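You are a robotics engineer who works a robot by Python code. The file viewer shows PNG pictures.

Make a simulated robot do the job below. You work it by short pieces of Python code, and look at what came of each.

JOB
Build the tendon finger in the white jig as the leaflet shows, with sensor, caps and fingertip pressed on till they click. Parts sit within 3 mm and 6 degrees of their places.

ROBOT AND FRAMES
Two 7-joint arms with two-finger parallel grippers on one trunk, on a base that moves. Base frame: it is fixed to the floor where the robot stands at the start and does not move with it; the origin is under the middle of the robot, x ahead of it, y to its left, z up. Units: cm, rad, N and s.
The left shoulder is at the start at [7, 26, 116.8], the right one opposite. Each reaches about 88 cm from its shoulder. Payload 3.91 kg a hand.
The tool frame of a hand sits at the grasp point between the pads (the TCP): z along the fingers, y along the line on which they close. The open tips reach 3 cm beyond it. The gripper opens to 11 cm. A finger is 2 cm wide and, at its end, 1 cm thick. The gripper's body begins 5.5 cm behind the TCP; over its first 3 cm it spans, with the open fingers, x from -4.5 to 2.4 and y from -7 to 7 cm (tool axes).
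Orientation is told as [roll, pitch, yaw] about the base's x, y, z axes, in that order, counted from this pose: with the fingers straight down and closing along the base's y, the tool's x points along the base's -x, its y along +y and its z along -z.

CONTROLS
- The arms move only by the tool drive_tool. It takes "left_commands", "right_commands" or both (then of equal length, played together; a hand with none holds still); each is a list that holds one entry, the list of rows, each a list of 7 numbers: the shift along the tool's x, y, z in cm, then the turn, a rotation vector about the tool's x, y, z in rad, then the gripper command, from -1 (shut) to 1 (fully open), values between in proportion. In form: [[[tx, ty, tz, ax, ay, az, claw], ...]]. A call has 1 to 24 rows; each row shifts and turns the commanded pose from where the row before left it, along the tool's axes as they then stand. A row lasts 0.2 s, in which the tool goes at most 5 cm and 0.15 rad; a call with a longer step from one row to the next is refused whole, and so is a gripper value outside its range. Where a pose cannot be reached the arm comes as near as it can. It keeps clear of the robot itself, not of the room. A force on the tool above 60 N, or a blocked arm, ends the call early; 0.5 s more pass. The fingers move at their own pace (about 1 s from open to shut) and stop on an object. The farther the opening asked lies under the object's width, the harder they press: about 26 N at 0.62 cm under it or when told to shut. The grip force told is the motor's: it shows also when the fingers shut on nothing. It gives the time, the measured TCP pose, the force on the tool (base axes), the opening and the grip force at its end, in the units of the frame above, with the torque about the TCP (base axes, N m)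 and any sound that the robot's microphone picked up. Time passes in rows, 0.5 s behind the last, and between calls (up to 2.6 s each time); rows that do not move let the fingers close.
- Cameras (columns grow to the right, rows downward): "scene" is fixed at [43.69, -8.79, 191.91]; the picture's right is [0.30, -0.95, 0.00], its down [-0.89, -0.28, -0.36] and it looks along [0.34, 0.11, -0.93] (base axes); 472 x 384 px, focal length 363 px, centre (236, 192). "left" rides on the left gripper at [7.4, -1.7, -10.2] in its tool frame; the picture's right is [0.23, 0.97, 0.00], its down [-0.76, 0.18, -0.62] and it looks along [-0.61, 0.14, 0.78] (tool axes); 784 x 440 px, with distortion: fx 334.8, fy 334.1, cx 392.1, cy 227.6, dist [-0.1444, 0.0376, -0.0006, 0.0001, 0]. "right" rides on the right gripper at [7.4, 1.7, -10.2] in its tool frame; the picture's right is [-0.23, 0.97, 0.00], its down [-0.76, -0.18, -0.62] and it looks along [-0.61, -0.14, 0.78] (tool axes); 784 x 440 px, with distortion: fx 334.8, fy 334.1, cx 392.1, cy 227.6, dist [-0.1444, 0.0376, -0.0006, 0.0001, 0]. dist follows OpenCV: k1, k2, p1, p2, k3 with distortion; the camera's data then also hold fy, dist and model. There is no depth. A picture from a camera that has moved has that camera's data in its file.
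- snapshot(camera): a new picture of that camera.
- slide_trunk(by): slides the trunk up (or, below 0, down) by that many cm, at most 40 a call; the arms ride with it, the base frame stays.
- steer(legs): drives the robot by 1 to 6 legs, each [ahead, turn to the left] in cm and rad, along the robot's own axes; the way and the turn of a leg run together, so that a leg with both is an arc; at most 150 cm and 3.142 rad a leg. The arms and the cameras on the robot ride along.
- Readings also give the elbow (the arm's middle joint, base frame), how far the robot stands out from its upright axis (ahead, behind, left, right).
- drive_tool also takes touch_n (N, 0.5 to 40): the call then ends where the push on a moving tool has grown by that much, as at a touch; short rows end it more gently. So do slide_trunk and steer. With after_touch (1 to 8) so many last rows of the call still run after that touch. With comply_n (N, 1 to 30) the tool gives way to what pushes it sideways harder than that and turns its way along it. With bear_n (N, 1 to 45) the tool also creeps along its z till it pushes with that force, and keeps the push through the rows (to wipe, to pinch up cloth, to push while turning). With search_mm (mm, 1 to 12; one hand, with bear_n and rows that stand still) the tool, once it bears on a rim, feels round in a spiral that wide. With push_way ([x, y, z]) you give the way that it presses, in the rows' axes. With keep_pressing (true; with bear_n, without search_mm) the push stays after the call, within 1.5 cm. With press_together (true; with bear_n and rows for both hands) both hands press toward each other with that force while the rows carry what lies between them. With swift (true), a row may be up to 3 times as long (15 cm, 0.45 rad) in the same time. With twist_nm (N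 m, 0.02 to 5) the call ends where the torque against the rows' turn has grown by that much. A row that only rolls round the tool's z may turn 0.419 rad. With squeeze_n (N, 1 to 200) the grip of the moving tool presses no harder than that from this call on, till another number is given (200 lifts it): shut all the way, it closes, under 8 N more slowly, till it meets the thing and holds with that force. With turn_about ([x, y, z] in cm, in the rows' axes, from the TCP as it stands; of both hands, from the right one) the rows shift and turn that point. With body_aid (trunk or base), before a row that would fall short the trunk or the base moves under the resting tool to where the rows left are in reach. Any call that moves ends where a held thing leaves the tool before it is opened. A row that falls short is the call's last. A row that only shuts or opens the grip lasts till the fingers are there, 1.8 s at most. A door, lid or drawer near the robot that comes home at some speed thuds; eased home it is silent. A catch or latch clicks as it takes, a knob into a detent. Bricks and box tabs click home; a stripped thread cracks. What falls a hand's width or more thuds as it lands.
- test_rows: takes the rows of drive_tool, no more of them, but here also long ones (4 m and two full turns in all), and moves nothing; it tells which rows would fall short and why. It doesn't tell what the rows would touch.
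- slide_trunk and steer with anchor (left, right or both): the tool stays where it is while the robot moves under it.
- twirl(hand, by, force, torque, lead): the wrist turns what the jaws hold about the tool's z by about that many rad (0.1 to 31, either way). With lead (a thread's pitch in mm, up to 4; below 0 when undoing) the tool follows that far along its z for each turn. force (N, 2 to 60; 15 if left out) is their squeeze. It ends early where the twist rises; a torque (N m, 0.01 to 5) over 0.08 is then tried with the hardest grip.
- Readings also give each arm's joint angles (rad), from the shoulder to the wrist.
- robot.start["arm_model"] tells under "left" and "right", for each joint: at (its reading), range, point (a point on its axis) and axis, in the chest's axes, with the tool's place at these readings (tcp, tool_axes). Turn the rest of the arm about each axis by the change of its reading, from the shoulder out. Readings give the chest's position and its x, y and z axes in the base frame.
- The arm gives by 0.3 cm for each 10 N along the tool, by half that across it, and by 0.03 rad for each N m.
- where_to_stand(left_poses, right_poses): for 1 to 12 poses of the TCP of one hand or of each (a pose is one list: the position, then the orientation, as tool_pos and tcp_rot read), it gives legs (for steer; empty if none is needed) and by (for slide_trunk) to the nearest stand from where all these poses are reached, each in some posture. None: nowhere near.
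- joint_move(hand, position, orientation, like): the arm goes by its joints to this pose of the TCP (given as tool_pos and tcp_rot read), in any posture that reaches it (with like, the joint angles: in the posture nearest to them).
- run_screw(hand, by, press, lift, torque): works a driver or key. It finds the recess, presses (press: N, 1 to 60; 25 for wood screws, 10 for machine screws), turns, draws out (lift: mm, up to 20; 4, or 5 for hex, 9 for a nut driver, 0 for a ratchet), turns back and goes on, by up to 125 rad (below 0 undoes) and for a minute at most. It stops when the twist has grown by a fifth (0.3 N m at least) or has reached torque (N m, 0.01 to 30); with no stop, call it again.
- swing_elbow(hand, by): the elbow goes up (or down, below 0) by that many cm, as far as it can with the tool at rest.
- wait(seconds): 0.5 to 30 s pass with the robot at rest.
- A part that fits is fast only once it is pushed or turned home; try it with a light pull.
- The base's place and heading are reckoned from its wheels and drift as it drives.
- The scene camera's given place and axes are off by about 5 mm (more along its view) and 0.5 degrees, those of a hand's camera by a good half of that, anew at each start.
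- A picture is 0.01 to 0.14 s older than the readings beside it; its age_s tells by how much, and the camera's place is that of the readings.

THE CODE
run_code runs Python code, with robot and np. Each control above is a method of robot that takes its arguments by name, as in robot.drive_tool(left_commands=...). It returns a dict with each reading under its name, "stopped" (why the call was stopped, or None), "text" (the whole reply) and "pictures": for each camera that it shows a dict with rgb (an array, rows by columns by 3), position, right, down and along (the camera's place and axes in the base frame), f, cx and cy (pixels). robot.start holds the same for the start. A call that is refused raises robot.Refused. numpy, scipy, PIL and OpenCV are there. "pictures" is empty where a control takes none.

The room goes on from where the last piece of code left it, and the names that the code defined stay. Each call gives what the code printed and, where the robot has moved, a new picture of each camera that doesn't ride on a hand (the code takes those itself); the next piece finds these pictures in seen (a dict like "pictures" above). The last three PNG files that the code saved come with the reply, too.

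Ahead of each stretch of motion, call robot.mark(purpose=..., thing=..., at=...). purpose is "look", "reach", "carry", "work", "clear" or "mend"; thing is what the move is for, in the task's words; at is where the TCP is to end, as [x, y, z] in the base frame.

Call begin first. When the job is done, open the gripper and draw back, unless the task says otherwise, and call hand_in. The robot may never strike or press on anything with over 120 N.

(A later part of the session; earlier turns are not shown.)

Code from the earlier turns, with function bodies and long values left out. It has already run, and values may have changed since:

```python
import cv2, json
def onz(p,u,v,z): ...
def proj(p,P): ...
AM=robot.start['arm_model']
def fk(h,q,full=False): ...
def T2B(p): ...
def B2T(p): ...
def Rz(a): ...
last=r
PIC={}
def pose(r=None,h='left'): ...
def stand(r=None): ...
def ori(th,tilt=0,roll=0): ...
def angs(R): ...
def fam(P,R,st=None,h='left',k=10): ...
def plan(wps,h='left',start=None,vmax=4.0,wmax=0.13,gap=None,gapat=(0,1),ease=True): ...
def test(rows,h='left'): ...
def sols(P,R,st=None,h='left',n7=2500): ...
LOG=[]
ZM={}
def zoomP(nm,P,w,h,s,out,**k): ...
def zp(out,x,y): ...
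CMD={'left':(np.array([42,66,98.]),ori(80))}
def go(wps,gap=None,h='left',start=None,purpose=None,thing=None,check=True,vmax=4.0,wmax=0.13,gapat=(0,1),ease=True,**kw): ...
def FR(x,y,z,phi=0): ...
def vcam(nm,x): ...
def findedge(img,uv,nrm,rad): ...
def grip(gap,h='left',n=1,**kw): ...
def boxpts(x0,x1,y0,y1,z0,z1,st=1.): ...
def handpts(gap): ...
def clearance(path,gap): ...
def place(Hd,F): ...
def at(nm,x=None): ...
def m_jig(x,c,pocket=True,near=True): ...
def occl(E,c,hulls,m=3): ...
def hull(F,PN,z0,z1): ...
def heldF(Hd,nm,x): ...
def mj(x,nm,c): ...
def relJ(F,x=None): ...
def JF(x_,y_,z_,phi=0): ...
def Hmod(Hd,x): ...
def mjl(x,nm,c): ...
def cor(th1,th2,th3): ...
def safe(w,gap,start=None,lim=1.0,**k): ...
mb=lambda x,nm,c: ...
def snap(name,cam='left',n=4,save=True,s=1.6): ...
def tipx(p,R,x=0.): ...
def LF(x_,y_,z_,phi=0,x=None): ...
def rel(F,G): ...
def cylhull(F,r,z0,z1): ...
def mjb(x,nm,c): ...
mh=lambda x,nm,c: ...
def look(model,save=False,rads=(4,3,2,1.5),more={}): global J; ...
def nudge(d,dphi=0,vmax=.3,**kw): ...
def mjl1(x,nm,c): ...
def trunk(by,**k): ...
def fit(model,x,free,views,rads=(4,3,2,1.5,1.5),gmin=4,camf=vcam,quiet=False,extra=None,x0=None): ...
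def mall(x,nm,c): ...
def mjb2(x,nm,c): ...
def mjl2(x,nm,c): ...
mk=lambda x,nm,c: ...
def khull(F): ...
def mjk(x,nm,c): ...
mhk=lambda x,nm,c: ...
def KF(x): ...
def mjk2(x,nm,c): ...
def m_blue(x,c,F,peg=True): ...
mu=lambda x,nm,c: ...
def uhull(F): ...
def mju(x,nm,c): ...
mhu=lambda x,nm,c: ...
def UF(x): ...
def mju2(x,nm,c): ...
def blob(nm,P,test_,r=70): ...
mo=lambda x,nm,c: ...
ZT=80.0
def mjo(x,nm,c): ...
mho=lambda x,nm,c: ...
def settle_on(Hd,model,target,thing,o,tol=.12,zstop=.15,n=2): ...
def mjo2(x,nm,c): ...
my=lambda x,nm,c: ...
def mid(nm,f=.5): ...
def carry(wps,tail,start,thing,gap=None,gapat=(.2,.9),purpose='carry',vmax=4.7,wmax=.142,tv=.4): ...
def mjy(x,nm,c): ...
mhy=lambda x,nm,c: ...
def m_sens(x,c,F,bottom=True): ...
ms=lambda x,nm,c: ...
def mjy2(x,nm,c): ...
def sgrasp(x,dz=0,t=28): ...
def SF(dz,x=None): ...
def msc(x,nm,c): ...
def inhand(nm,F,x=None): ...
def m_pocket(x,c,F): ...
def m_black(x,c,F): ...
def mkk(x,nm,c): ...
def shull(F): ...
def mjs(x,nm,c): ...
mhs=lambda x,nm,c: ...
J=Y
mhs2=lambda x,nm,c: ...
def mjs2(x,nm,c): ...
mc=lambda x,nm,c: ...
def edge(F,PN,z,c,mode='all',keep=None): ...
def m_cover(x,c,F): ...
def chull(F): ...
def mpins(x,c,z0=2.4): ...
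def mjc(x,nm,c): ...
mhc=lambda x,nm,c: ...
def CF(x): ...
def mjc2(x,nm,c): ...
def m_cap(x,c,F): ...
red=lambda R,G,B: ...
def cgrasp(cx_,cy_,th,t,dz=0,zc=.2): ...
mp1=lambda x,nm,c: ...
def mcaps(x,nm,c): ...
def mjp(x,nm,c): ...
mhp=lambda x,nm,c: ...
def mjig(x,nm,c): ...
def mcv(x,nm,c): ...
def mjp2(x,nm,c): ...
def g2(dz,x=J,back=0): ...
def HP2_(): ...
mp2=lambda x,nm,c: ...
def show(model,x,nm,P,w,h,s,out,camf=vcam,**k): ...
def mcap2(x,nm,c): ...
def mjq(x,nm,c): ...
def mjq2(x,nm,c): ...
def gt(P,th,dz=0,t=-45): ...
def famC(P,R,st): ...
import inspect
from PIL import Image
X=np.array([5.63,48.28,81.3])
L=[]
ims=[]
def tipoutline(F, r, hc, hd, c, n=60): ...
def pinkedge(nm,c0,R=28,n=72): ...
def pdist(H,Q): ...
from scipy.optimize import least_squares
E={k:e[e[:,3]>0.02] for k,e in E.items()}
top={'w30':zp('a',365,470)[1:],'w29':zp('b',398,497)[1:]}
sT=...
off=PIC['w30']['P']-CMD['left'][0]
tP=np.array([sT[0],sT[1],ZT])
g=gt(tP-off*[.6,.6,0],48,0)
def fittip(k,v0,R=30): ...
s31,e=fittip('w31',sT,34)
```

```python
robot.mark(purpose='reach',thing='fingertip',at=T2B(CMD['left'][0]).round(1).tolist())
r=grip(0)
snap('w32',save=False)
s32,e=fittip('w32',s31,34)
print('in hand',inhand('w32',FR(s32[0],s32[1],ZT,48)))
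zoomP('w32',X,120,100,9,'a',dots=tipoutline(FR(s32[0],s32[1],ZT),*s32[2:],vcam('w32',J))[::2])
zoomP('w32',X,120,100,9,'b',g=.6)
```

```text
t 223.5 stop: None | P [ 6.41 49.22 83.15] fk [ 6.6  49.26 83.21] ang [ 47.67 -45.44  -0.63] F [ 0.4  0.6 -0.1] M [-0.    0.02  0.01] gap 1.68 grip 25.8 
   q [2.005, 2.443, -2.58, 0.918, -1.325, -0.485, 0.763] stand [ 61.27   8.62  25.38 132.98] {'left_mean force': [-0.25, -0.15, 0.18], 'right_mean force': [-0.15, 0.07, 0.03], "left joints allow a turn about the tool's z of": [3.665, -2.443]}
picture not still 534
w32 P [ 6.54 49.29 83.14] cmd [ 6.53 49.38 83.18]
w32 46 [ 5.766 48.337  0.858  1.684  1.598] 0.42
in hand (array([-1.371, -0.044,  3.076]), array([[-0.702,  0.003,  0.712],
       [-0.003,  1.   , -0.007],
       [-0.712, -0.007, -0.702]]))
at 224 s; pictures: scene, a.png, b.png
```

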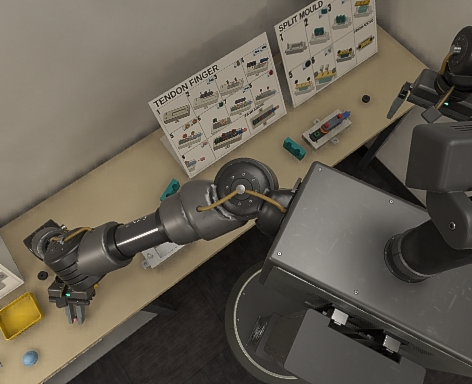

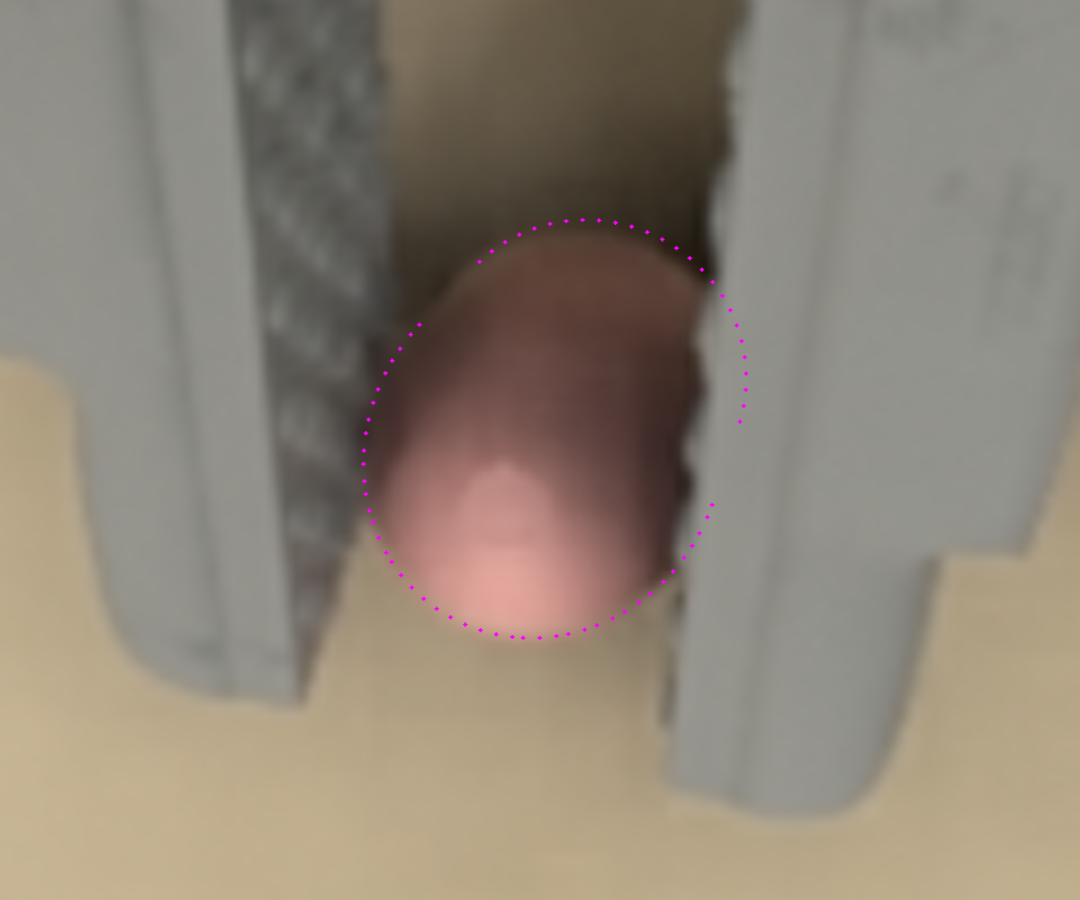

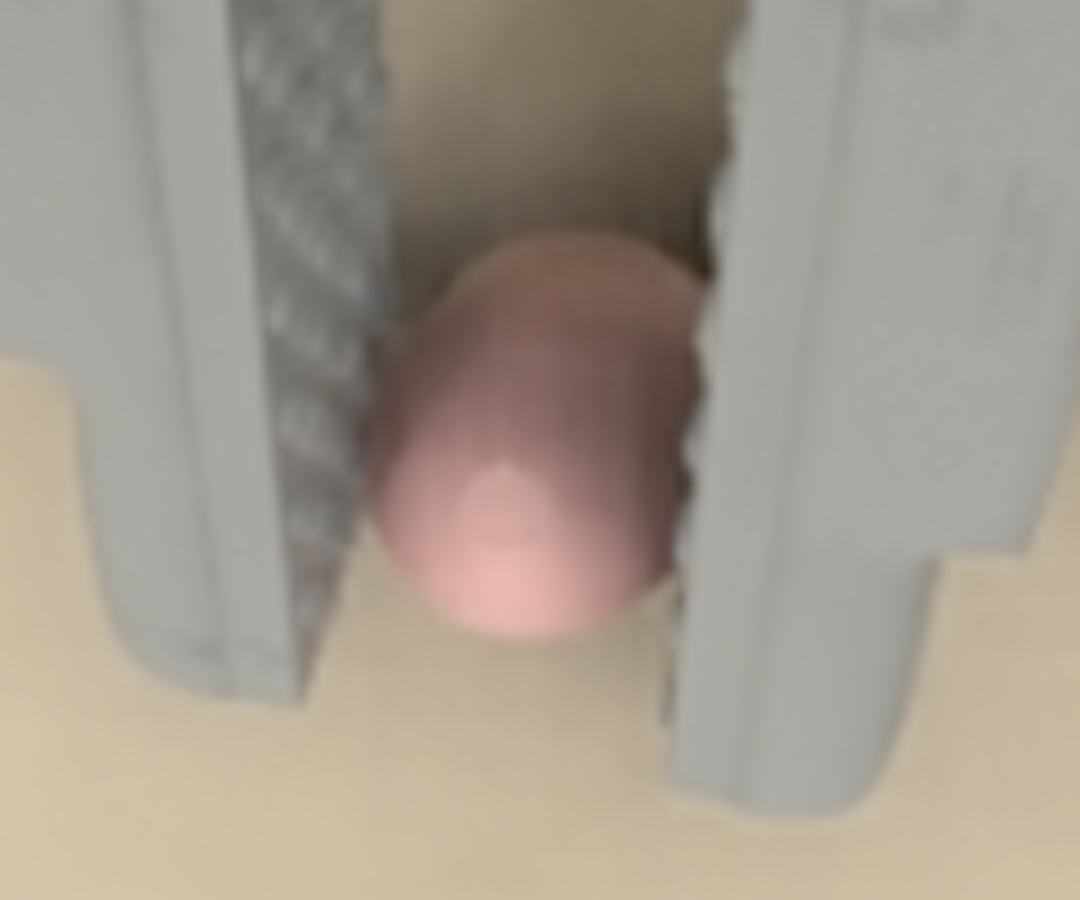

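```python
snap('w32',save=False)
def tipparts(F,sh,c):
    r0,r1,z1,c1=sh
    t=np.linspace(0,2*np.pi,120,endpoint=False);out=[]
    for prof in([(r0,0),(r0,1.2)],[(r1*np.cos(a),z1+c1*np.sin(a)) for a in np.linspace(-1.2,1.5,40)]):
        X_=np.vstack([np.c_[rr*np.cos(t),rr*np.sin(t),0*t+z] for rr,z in prof])@F[1].T+F[0]
        uv=proj(c,X_);out.append(uv[cv2.convexHull(uv.astype(np.float32),returnPoints=False)[:,0]])
    return out
def tdist(F,sh,c,Q): 
    A,B=tipparts(F,sh,c);return np.minimum(pdist(A,Q),pdist(B,Q))
ims=[zoomP(k,X,64,64,12,'_'+k,g=.55) for k in('w31','w32')]
Image.fromarray(np.hstack(ims)).save('a.png')
ims=[]
for k in('w30','w31','w32'):
    im=zoomP(k,X,64,64,8,'_x',g=1).astype(float);f=(im[...,0]-im[...,1])/(im.sum(2)+1)-(im[...,1]-im[...,2])/(im.sum(2)+1)*.7
    ims.append(np.clip(f*1500+60,0,255).astype(np.uint8))
Image.fromarray(np.hstack(ims)).save('b.png')
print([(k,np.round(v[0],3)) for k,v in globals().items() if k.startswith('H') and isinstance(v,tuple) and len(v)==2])
print(sorted(set((l['left_finger_gap']) for l in LOG if l['left_gripper_force']>20)))
```

```text
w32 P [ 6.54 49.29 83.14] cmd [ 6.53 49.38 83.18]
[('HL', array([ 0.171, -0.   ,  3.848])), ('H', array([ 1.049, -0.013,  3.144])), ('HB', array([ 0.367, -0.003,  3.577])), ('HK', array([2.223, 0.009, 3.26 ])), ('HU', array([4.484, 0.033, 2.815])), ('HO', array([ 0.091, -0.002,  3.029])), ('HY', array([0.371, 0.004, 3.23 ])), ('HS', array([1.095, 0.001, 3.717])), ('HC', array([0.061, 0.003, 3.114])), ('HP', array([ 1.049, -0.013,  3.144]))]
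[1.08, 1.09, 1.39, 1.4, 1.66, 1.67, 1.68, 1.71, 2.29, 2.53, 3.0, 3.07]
at 224 s; pictures: a.png, b.png
```

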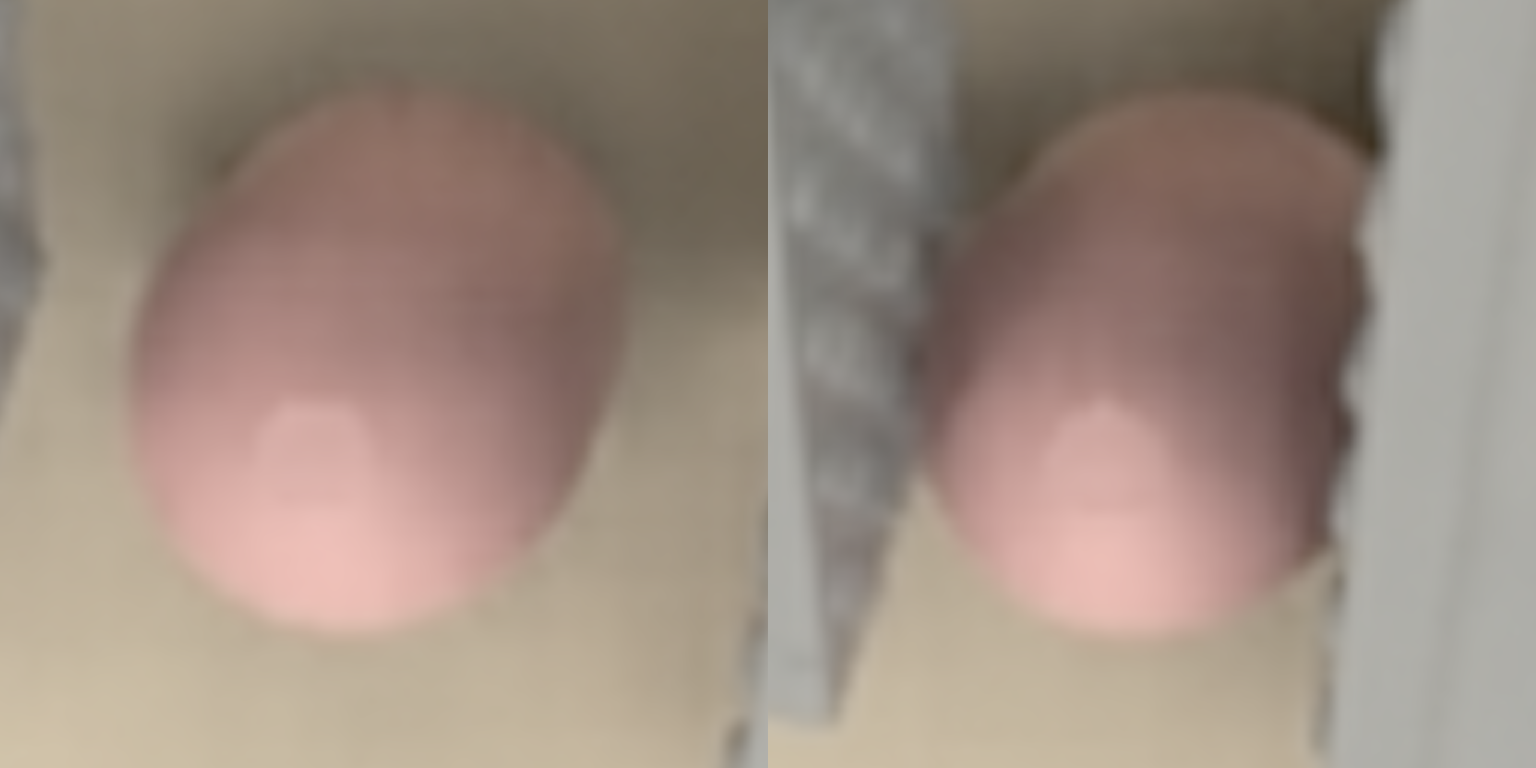

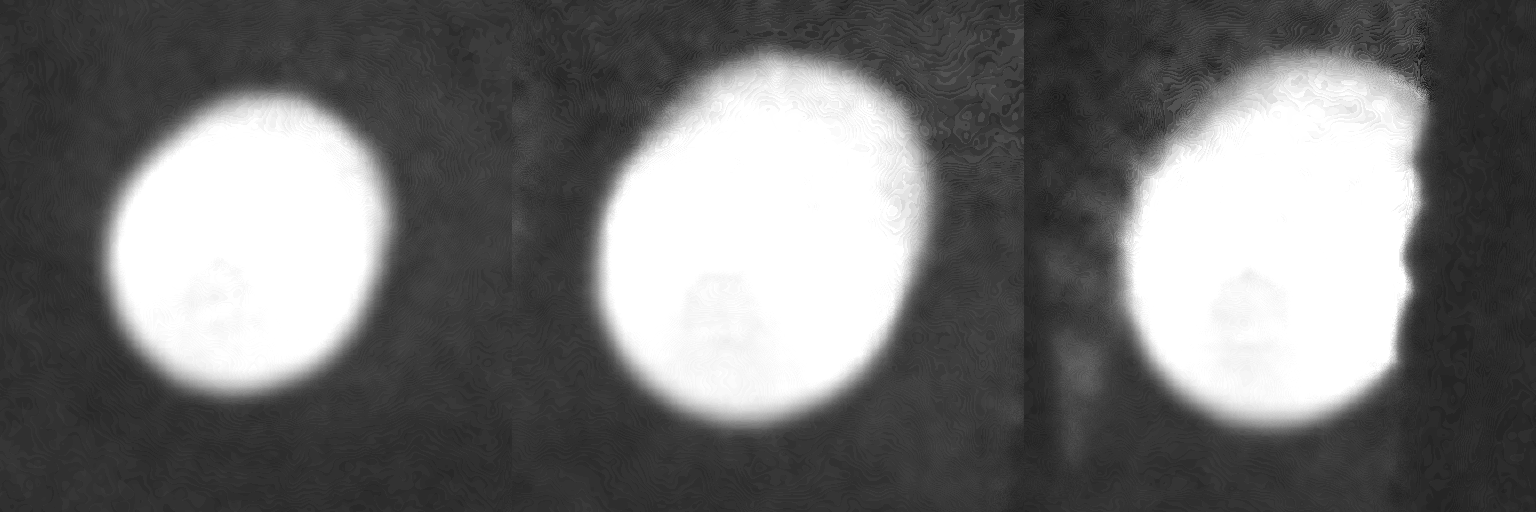

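```python
def resample(H,n=80):
    Hc=np.vstack([H,H[:1]]);s=np.r_[0,np.cumsum(np.linalg.norm(np.diff(Hc,axis=0),axis=1))];t=np.linspace(0,s[-1],n,endpoint=False)
    Q=np.c_[np.interp(t,s,Hc[:,0]),np.interp(t,s,Hc[:,1])];d=np.roll(Q,-1,0)-np.roll(Q,1,0);N=np.c_[d[:,1],-d[:,0]]/np.linalg.norm(d,axis=1)[:,None]
    return Q,N
top['w31']=zp('_w31',315,457)[1:];top['w32']=zp('_w32',342,460)[1:]
V={'w30':np.array([5.59,48.36]),'w31':np.array([5.62,48.35]),'w32':np.array([5.68,48.3])};sh=np.array([.88,1.6,1.0])
for it in range(3):
    ED={}
    for k in V:
        Q,N=resample(tipoutline(FR(*V[k],ZT),*sh,vcam(k,J)));d,g_=findedge(PIC[k]['rgb'].astype(np.float32),Q,N,2 if it==0 else 1.5)
        ok=g_>4
        if k=='w32':
            u0=ZM['_w32'][1];xx=(u0-Q[:,0])*12+384;yy=(ZM['_w32'][2]-Q[:,1])*12+384;ok&=xx<590-(yy-150)*.12
        ED[k]=(Q+N*d[:,None])[ok]
    def res(v):
        o=[]
        for i,k in enumerate(V):
            c=vcam(k,J);F=FR(v[3+2*i],v[4+2*i],ZT);o+=[pdist(tipoutline(F,*v[:3],c),ED[k]),(proj(c,F[0]+[0,0,v[1]+v[2]-.03])[0]-top[k])*2]
        return np.concatenate(o)
    s=least_squares(res,np.r_[sh,np.concatenate(list(V.values()))],loss='soft_l1',f_scale=.3,diff_step=1e-4);sh=s.x[:3]
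    for i,k in enumerate(V): V[k]=s.x[3+2*i:5+2*i]
    print(s.x.round(3),np.abs(s.fun).mean().round(3),{k:len(e) for k,e in ED.items()})
HT=inhand('w32',FR(*V['w32'],ZT,48));print(HT,HT[1].T@HT[0])
ims=[zoomP(k,X,64,64,12,'_'+k,g=.55,dots=resample(tipoutline(FR(*V[k],ZT),*sh,vcam(k,J)))[0]) for k in('w31','w32')]
Image.fromarray(np.hstack(ims)).save('a.png')
```

```text
[ 0.888  1.443  1.172  5.587 48.358  5.596 48.345  5.66  48.296] 0.241 {'w30': 80, 'w31': 79, 'w32': 55}
[ 0.888  1.439  1.171  5.586 48.357  5.595 48.344  5.656 48.297] 0.231 {'w30': 80, 'w31': 78, 'w32': 55}
[ 0.888  1.442  1.17   5.585 48.357  5.595 48.344  5.657 48.298] 0.233 {'w30': 80, 'w31': 78, 'w32': 55}
(array([-1.299,  0.012,  3.149]), array([[-0.702,  0.003,  0.712],
       [-0.003,  1.   , -0.007],
       [-0.712, -0.007, -0.702]])) [-1.329 -0.013 -3.136]
at 224 s; pictures: a.png
```

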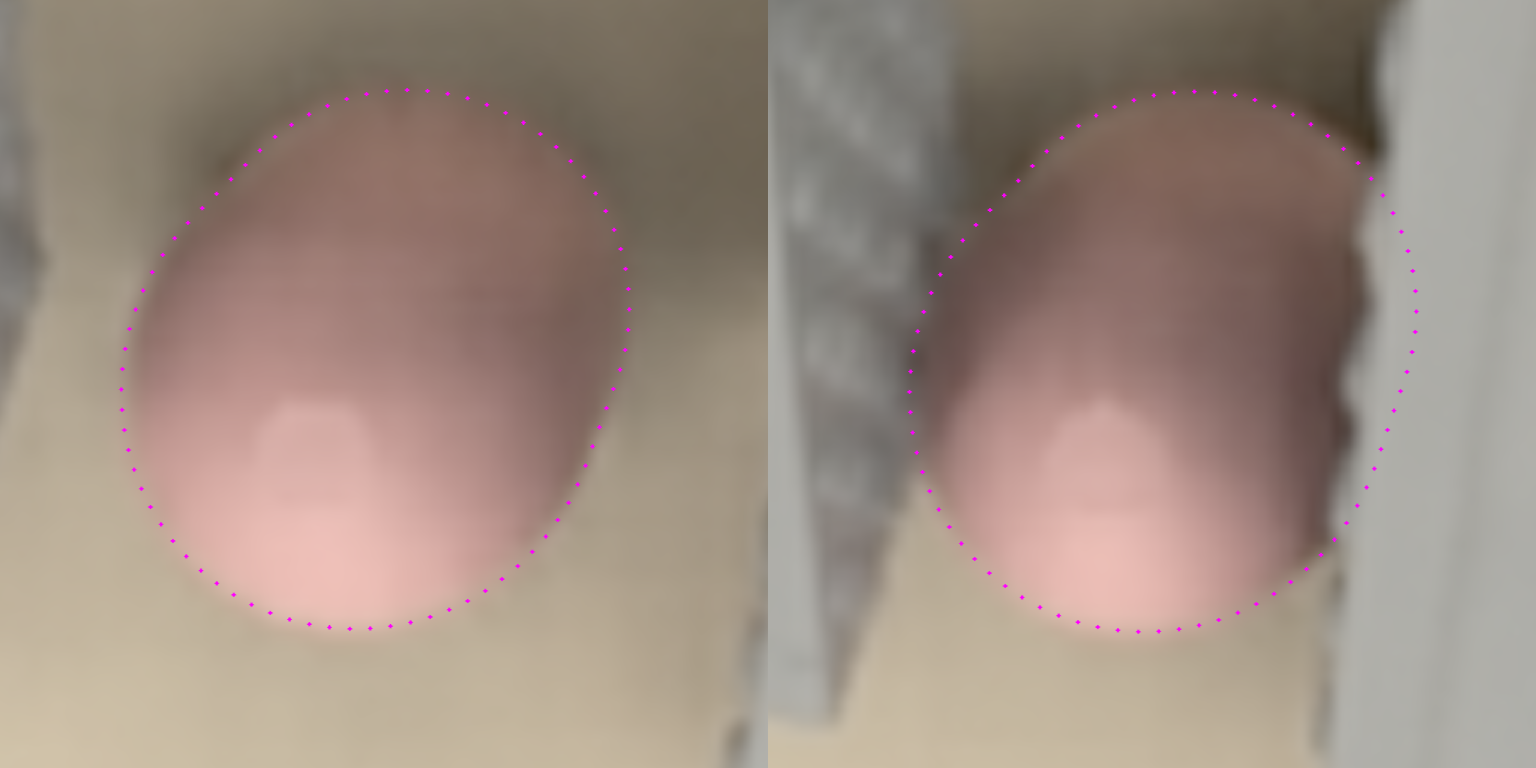

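```python
p=snap('S3',cam='scene',s=3)
r_=robot.snapshot(camera='right')['pictures']['right']
Image.fromarray(r_['rgb']).resize((1568,880)).save('rr.png')
print(B2T(r_['position']),B2T(r_['along']),pose(h='right')[0],last['stands out'],B2T(last['right_elbow']),B2T(last['left_elbow']))
Image.fromarray(PIC['S']['rgb'].clip(0,255).astype(np.uint8)).resize((472*3,384*3),Image.BICUBIC).save('S.png')
```

```text
[ 88.016  25.047 138.63 ] [ 0.61   0.133 -0.782] [ 95.323  26.667 128.45 ] [43.8, 35.3, 75.0, 32.3] [102.532   2.672 158.44 ] [ 23.706  47.668 119.02 ]
at 224 s; pictures: S3.png, rr.png, S.png
```

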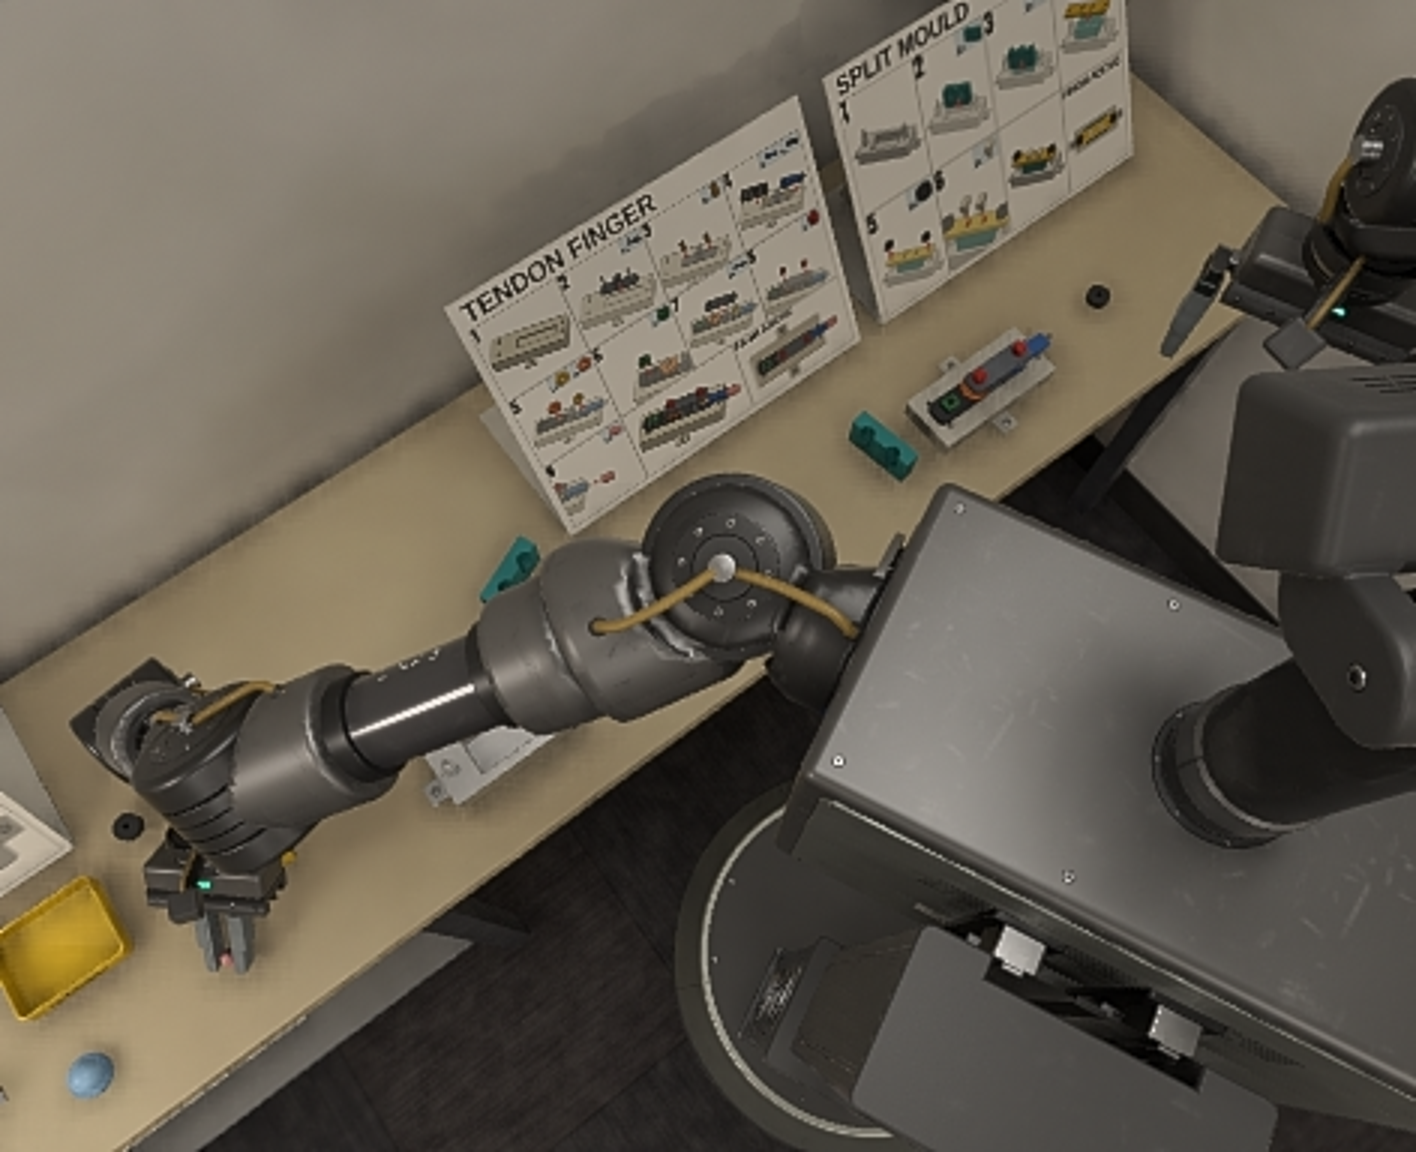

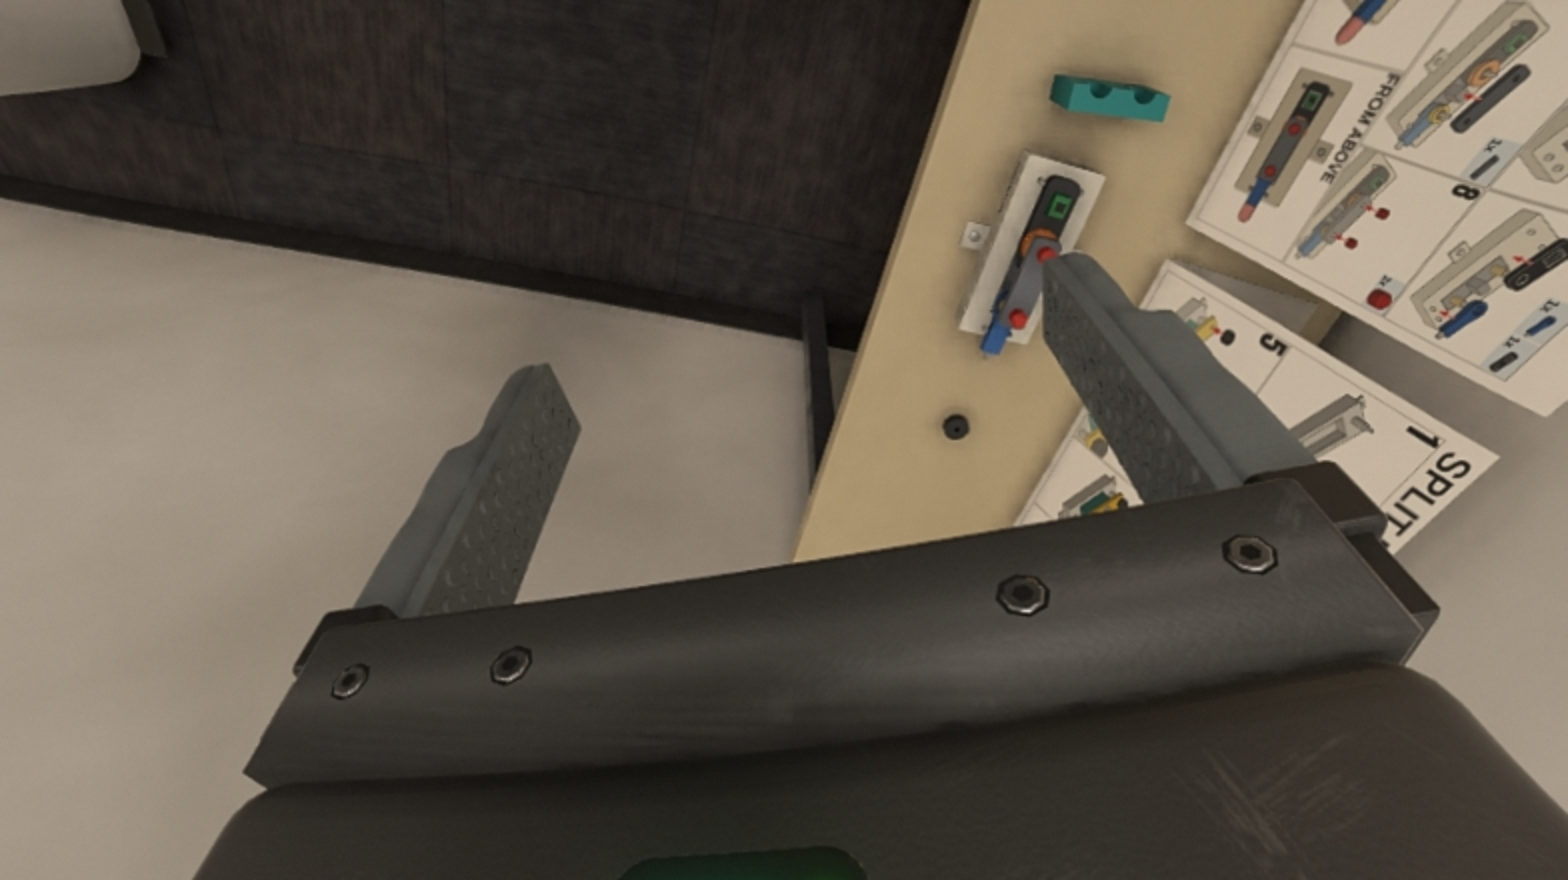

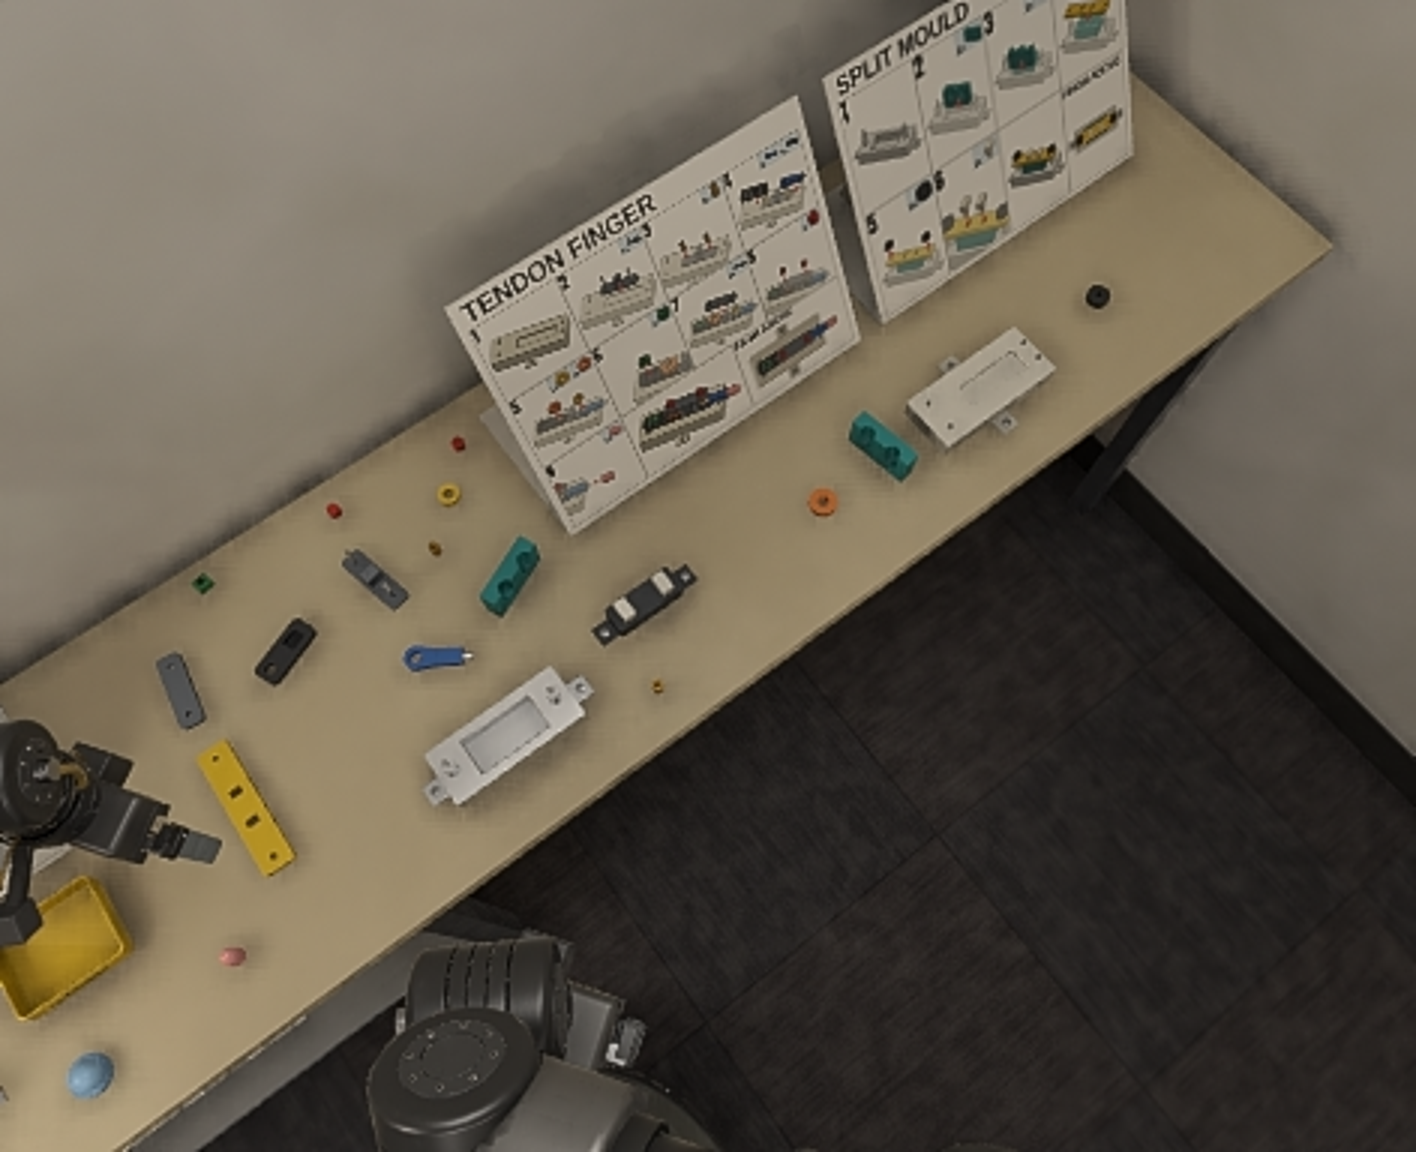

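```python
S_=PIC['S']
print('wall foot',[onz(S_,u/3,v/3,0).round(1) for u,v in[(1085,470),(1250,640),(1416,810)]],'table corner',onz(S_,1332/3,245/3,80).round(1),'leg',onz(S_,1085/3,505/3,0).round(1))
so=np.array([l['stands out'] for l in LOG if 'stands out' in l]);print(so.min(0),np.median(so,0))
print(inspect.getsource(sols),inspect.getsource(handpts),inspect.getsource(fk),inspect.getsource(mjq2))
def TF(x,ax=0,dy=0,dz=0):
    U=UF(x);return (U[0]+U[1]@np.array([x['uL']+ax,dy,.45+dz]),U[1]@np.array([[0,0,1],[0,-1,0],[1,0,0]]).T)
Pp,Rp=place(HT,TF(J));print(TF(J),Pp,angs(Rp))
for st in [(61.3,8.6,25.4,133),(70,8.7,-10,133),(76,8.7,-25,133),(82,8.7,-25,133),(88,8.7,-25,133),(88,8.7,-25,128),(94,8.7,-25,133)]:
    print(st);fam(Pp,Rp,st=st,k=3)
```

```text
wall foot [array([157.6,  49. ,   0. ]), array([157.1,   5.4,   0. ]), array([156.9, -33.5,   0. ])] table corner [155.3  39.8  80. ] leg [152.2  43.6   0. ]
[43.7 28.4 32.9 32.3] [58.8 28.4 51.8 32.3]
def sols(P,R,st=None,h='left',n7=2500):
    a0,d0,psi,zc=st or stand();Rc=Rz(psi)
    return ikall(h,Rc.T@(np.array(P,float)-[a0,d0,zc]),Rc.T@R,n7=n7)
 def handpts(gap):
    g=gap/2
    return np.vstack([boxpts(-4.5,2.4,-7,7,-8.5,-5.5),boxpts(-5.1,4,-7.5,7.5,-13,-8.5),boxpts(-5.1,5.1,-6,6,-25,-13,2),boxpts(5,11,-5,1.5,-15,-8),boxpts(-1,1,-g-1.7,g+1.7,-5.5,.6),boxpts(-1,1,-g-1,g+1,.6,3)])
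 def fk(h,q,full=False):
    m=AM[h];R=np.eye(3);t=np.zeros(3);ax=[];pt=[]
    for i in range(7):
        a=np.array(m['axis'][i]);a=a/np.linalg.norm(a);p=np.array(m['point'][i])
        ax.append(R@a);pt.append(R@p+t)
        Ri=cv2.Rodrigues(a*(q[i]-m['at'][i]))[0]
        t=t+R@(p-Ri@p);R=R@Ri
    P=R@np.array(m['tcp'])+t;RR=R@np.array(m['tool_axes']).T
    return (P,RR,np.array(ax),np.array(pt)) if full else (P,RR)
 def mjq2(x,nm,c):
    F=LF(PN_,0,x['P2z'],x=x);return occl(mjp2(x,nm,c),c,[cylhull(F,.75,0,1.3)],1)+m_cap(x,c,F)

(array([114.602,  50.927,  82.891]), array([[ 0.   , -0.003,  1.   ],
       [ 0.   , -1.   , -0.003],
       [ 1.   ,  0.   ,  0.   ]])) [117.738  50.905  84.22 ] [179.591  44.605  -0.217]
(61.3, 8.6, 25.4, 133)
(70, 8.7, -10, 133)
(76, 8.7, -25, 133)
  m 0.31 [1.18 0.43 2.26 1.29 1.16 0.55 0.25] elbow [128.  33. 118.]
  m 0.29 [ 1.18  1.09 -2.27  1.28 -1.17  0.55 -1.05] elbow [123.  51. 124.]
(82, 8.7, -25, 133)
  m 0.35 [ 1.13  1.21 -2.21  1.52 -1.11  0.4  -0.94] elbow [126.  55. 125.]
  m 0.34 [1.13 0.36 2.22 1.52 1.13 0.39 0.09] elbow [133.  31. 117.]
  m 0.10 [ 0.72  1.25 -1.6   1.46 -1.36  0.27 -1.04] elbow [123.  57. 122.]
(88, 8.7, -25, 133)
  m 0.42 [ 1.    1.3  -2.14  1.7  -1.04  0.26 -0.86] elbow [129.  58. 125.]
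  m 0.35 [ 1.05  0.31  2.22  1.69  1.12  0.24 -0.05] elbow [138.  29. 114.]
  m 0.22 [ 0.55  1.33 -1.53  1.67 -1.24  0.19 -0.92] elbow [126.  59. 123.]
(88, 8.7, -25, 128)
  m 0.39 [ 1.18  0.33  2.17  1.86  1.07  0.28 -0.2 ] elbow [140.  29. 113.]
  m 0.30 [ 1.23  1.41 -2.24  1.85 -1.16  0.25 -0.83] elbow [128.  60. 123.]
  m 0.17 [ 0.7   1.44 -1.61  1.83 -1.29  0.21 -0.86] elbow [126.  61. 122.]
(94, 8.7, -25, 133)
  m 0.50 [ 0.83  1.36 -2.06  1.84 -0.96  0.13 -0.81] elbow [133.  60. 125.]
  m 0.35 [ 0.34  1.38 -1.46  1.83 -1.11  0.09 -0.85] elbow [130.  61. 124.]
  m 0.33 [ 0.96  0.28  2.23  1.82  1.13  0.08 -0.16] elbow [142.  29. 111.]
at 224 s; pictures: none, as the robot has not moved
```

```python
def arcpath(P,R,L,turn,n=30):
    a0,d0,psi,zc=stand();loc=Rz(-psi)@(np.array(P)-[a0,d0,0]);A=angs(R);out=[];bs=[]
    for f in np.linspace(0,1,n):
        t=turn*f;rad=L/turn;b=np.array([a0,d0,0])+Rz(psi)@np.array([rad*np.sin(t),rad*(1-np.cos(t)),0])
        out.append(np.r_[b+Rz(psi+np.degrees(t))@loc,A[0]+np.degrees(t),A[1],A[2]]);bs.append(b)
    return np.array(out),np.array(bs)
P0,R0c=CMD['left']
w=[(P0+[.3,.1,4],R0c),([14,52,93],ori(32,-38)),([33,58,96],ori(-35,-10)),([55,59.5,96],ori(-108,18))]
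rows,path=plan(w,start=CMD['left'],vmax=4.7,wmax=.142);print(len(rows),clearance(path,1.7));print(path.round(1))
if len(rows)<=24: test(rows)
ap,bs=arcpath(*w[-1],25.5,-.88);print(clearance(ap,1.7),ap[::4].round(1),ap[-1].round(1),bs[-1],bs[:,1].max())
for x in path[::2]: print(x.round(0),famC(x[:3],ori(*x[3:]),stand()))
```

```text
24 {'leaf': 3.5, 'leaf2': 40.0, 'leaf3': 11.6, 'wall': 12.5, 'table': 2.0}
[[   6.6   49.4   84.8   48.   -45.     0. ]
 [   7.1   49.6   88.    47.7  -44.8   -0. ]
 [  10.2   50.7   91.1   41.2  -42.    -0. ]
 [  13.3   51.8   92.8   33.8  -38.8   -0. ]
 [  16.    52.7   93.5   26.4  -35.6   -0. ]
 [  18.3   53.5   94.1   19.   -32.4   -0. ]
 [  20.5   54.4   94.6   11.6  -29.3   -0. ]
 [  22.6   55.2   95.     4.2  -26.1   -0. ]
 [  24.6   55.9   95.4   -3.3  -23.     0. ]
 [  26.5   56.6   95.6  -10.7  -19.9    0. ]
 [  28.4   57.1   95.8  -18.2  -16.8    0. ]
 [  30.4   57.6   95.9  -25.6  -13.8    0. ]
 [  32.4   57.9   96.   -33.1  -10.8    0. ]
 [  34.6   58.2   96.   -40.6   -7.8    0. ]
 [  36.8   58.4   96.   -48.1   -4.8    0. ]
 [  39.1   58.6   96.   -55.6   -1.9    0. ]
 [  41.3   58.9   96.   -63.1    1.1    0. ]
 [  43.6   59.    96.   -70.6    4.     0. ]
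 [  45.8   59.2   96.   -78.2    6.9    0. ]
 [  48.1   59.3   96.   -85.7    9.7    0. ]
 [  50.4   59.4   96.   -93.3   12.5    0. ]
 [  52.8   59.5   96.  -100.8   15.4    0. ]
 [  54.3   59.5   96.  -105.7   17.2    0. ]
 [  55.    59.5   96.  -108.    18.     0. ]]
24 every row is in reach
{'leaf': 1.1, 'leaf2': 4.9, 'leaf3': 52.6, 'wall': 10.6, 'table': 12.8} [[  55.    59.5   96.  -108.    18.     0. ]
 [  64.5   61.2   96.  -115.    18.     0. ]
 [  74.1   61.7   96.  -121.9   18.     0. ]
 [  83.7   61.1   96.  -128.9   18.     0. ]
 [  93.1   59.3   96.  -135.8   18.     0. ]
 [ 102.3   56.4   96.  -142.8   18.     0. ]
 [ 111.    52.4   96.  -149.7   18.     0. ]
 [ 119.2   47.4   96.  -156.7   18.     0. ]] [ 121.2   45.9   96.  -158.4   18.     0. ] [85.953  8.699  0.   ] 11.419746189595626
[  7.  49.  85.  48. -45.   0.] (np.float64(0.09), array([ 1.96,  2.47, -2.48,  0.98, -1.38, -0.54,  0.77]))
[ 10.  51.  91.  41. -42.  -0.] (np.float64(0.11), array([ 1.64,  2.42, -2.46,  1.48, -1.36, -0.39,  1.06]))
[ 16.  53.  94.  26. -36.  -0.] (np.float64(0.21), array([ 0.3 ,  1.73, -2.36,  1.92, -0.14, -0.24,  1.51]))
[ 21.  54.  95.  12. -29.  -0.] (np.float64(0.29), array([ 0.3 ,  1.83, -2.27,  2.08, -0.11, -0.45,  1.23]))
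[ 25.  56.  95.  -3. -23.   0.] (np.float64(0.28), array([ 0.37,  1.91, -2.29,  2.18, -0.  , -0.55,  0.88]))
[ 28.  57.  96. -18. -17.   0.] (np.float64(0.25), array([ 1.1 ,  2.31, -2.32,  2.24, -0.6 , -0.56,  0.48]))
[ 32.  58.  96. -33. -11.   0.] (np.float64(0.24), array([ 1.13,  2.31, -2.28,  2.28, -0.58, -0.51,  0.23]))
[ 37.  58.  96. -48.  -5.   0.] (-1, None)
[ 41.  59.  96. -63.   1.   0.] (-1, None)
[ 46.  59.  96. -78.   7.   0.] (-1, None)
[ 50.  59.  96. -93.  13.   0.] (-1, None)
[  54.   59.   96. -106.   17.    0.] (np.float64(0.25), array([ 1.51,  1.77, -2.06,  2.26, -1.21, -0.04, -0.29]))
at 224 s; pictures: scene
```

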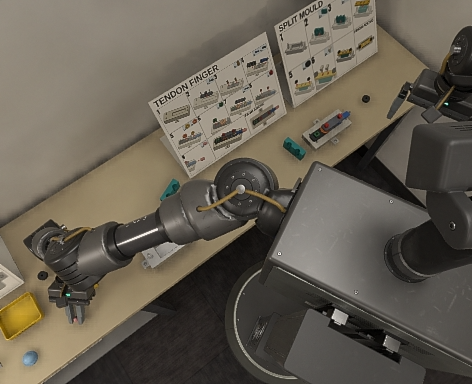

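```python
for end in [([53,55.5,94],ori(-112,15)),([50,55,94],ori(-118,20)),([53,56,94],ori(-120,10))]:
    w=[(P0+[.3,.1,4],R0c),([14,52,92.5],ori(32,-38)),([33,58,94],ori(-38,-14)),end]
    rows,path=plan(w,start=CMD['left'],vmax=4.8,wmax=.147);print(len(rows),clearance(path,1.7))
    if len(rows)<=24: test(rows)
    ap,bs=arcpath(*w[-1],25.5,-.88);print(clearance(ap,1.7),ap[-1].round(1))
    for x in path[12::3]:
        print(x.round(0));fam(x[:3],ori(*x[3:]),k=2)
print(AM['left']['range'])
```

```text
24 {'leaf': 6.8, 'leaf2': 43.0, 'leaf3': 11.6, 'wall': 17.0, 'table': 2.0}
24 every row is in reach
{'leaf': 3.8, 'leaf2': 7.6, 'leaf3': 51.4, 'wall': 14.9, 'table': 10.8} [ 116.8   44.9   94.  -162.4   15.     0. ]
[ 33.  58.  94. -36. -15.  -0.]
  m 0.24 [ 1.39  1.24  2.3   2.27  1.1  -0.65  0.23] elbow [ 50.  72. 129.]
  m 0.24 [ 2.06  1.35  1.9   2.27  0.78 -0.64  0.22] elbow [ 45.  71. 135.]
[ 39.  58.  94. -59.  -6.   0.]
[ 45.  57.  94. -82.   3.   0.]
  m 0.16 [-0.01  1.9  -1.58  2.35  0.01 -0.41 -0.32] elbow [ 41.  68. 142.]
  m 0.16 [ 2.74  1.23  1.78  2.35  0.2  -0.41 -0.32] elbow [ 45.  70. 142.]
[  51.   56.   94. -105.   12.    0.]
  m 0.15 [ 2.32  1.1   2.37  2.37 -0.01 -0.29 -0.38] elbow [ 53.  72. 142.]
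  m 0.15 [-0.82  2.04 -0.77  2.37 -0.01 -0.29 -0.38] elbow [ 53.  72. 142.]
25 {'leaf': 7.2, 'leaf2': 44.5, 'leaf3': 11.6, 'wall': 16.6, 'table': 2.0}
{'leaf': 3.2, 'leaf2': 6.9, 'leaf3': 48.7, 'wall': 14.5, 'table': 10.8} [ 114.5   46.9   94.  -168.4   20.     0. ]
[ 32.  58.  94. -36. -15.  -0.]
  m 0.24 [ 1.39  1.23  2.3   2.27  1.09 -0.65  0.24] elbow [ 50.  72. 129.]
  m 0.24 [ 2.01  1.34  1.93  2.27  0.8  -0.65  0.23] elbow [ 45.  71. 134.]
[ 38.  58.  94. -59.  -6.   0.]
[ 43.  57.  94. -81.   3.   0.]
[  47.   56.   94. -104.   13.    0.]
[  50.   55.   94. -118.   20.    0.]
25 {'leaf': 6.8, 'leaf2': 42.6, 'leaf3': 11.5, 'wall': 17.5, 'table': 2.0}
{'leaf': 4.7, 'leaf2': 8.4, 'leaf3': 50.8, 'wall': 15.9, 'table': 10.9} [ 117.2   45.3   94.  -170.4   10.     0. ]
[ 32.  58.  94. -35. -15.  -0.]
  m 0.25 [ 1.38  1.23  2.3   2.27  1.1  -0.65  0.26] elbow [ 50.  72. 129.]
  m 0.25 [ 2.03  1.35  1.92  2.27  0.79 -0.64  0.25] elbow [ 45.  71. 135.]
[ 38.  58.  94. -58.  -8.   0.]
[ 44.  58.  94. -81.  -1.   0.]
  m 0.15 [ 0.2   1.91 -1.78  2.36  0.   -0.48 -0.37] elbow [ 38.  67. 142.]
  m 0.15 [ 2.75  1.24  1.71  2.36  0.29 -0.48 -0.38] elbow [ 44.  70. 141.]
[  49.   57.   94. -105.    6.    0.]
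  m 0.12 [ 2.53  1.19  2.17  2.39 -0.   -0.42 -0.49] elbow [ 48.  71. 142.]
  m 0.12 [-0.61  1.95 -0.97  2.39 -0.   -0.42 -0.49] elbow [ 48.  71. 142.]
[  53.   56.   94. -120.   10.    0.]
  m 0.11 [-0.99  2.11 -0.6   2.4  -0.01 -0.39 -0.53] elbow [ 57.  72. 141.]
  m 0.11 [ 1.89  0.81  2.46  2.41  0.4  -0.39 -0.57] elbow [ 66.  71. 138.]
[[-1.15192, 2.96706], [-0.40143, 2.56563], [-2.56563, 2.56563], [0.03491, 2.51327], [-1.46608, 1.46608], [-2.00713, 2.00713], [-3.00197, 3.00197]]
at 224 s; pictures: scene
```

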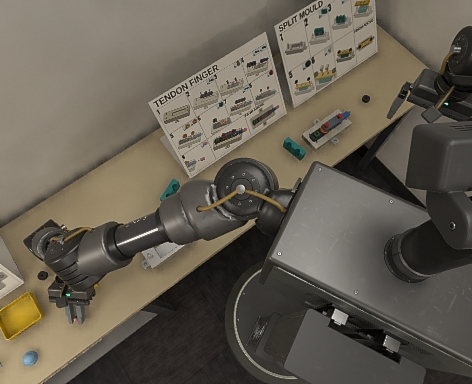

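```python
w=[(P0+[.3,.1,4],R0c),([14,52,92.5],ori(32,-38)),([33,58,94],ori(-38,-14)),([53,55.5,94],ori(-112,15))]
r=go(w,vmax=4.8,wmax=.147,purpose='carry',thing='fingertip')
print(r['text'][:300]);print(B2T(r['left_elbow']),r['stands out'])
snap('w33',save=True)
ap,bs=arcpath(*pose(),25.5,-.88);print(clearance(ap,1.7),ap[-1].round(1))
ae,_=arcpath(B2T(r['left_elbow']),pose()[1],25.5,-.88);print(ae[:,1].max(),ae[-1])
def inh(nm,out='a'):
    F=heldF(HT,nm,J);return zoomP(nm,F[0]+F[1][:,2]*1.3,64,64,12,out,g=.6,cam=vcam(nm,J),dots=resample(tipoutline(F,*sh,vcam(nm,J)))[0])
_=inh('w33')
```

```text
t 228.7 stop: None | P [52.9  55.61 93.93] fk [53.13 55.52 93.97] ang [-111.78   15.58    0.29] F [-0.8  0.9  0.5] M [ 0.02 -0.02  0.02] gap 1.68 grip 26.1 
   q [1.391, 1.74, -2.14, 2.363, -1.068, -0.223, -0.33] stand [ 61.29   8.64  25.38 133.05] {"left joints allow a turn about the tool's z of": [2.618, -3.316]}
time: 228.7
left_tool_pos: [75.31, 14.82, 93.93]
left_tcp_rot: [0.005, -0.272, -2.567]
left_force: [-0.1, 1.2, 0.5]
left_torque: [0.0, -0.03, 0.02]
left_finger_gap: 1.68
left_gripper_force: 26.1
left_joint angles: [1.391, 1.74, -2.14, 2.363, -1.068, -0.223, -0.33]
left_elbow: [69.02, 33.77, 132.34]

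[ 36.822  67.441 132.34 ] [43.8, 28.4, 71.1, 32.3]
w33 P [53.06 55.55 93.9 ] cmd [53.  55.5 94. ]
{'leaf': 3.5, 'leaf2': 7.3, 'leaf3': 51.2, 'wall': 14.6, 'table': 10.8} [ 116.8   45.1   93.9 -162.2   15.6    0.3]
75.09293111648189 [ 115.705   65.04   132.34  -162.204   15.584    0.286]
at 229 s; pictures: scene, w33.png, a.png
```

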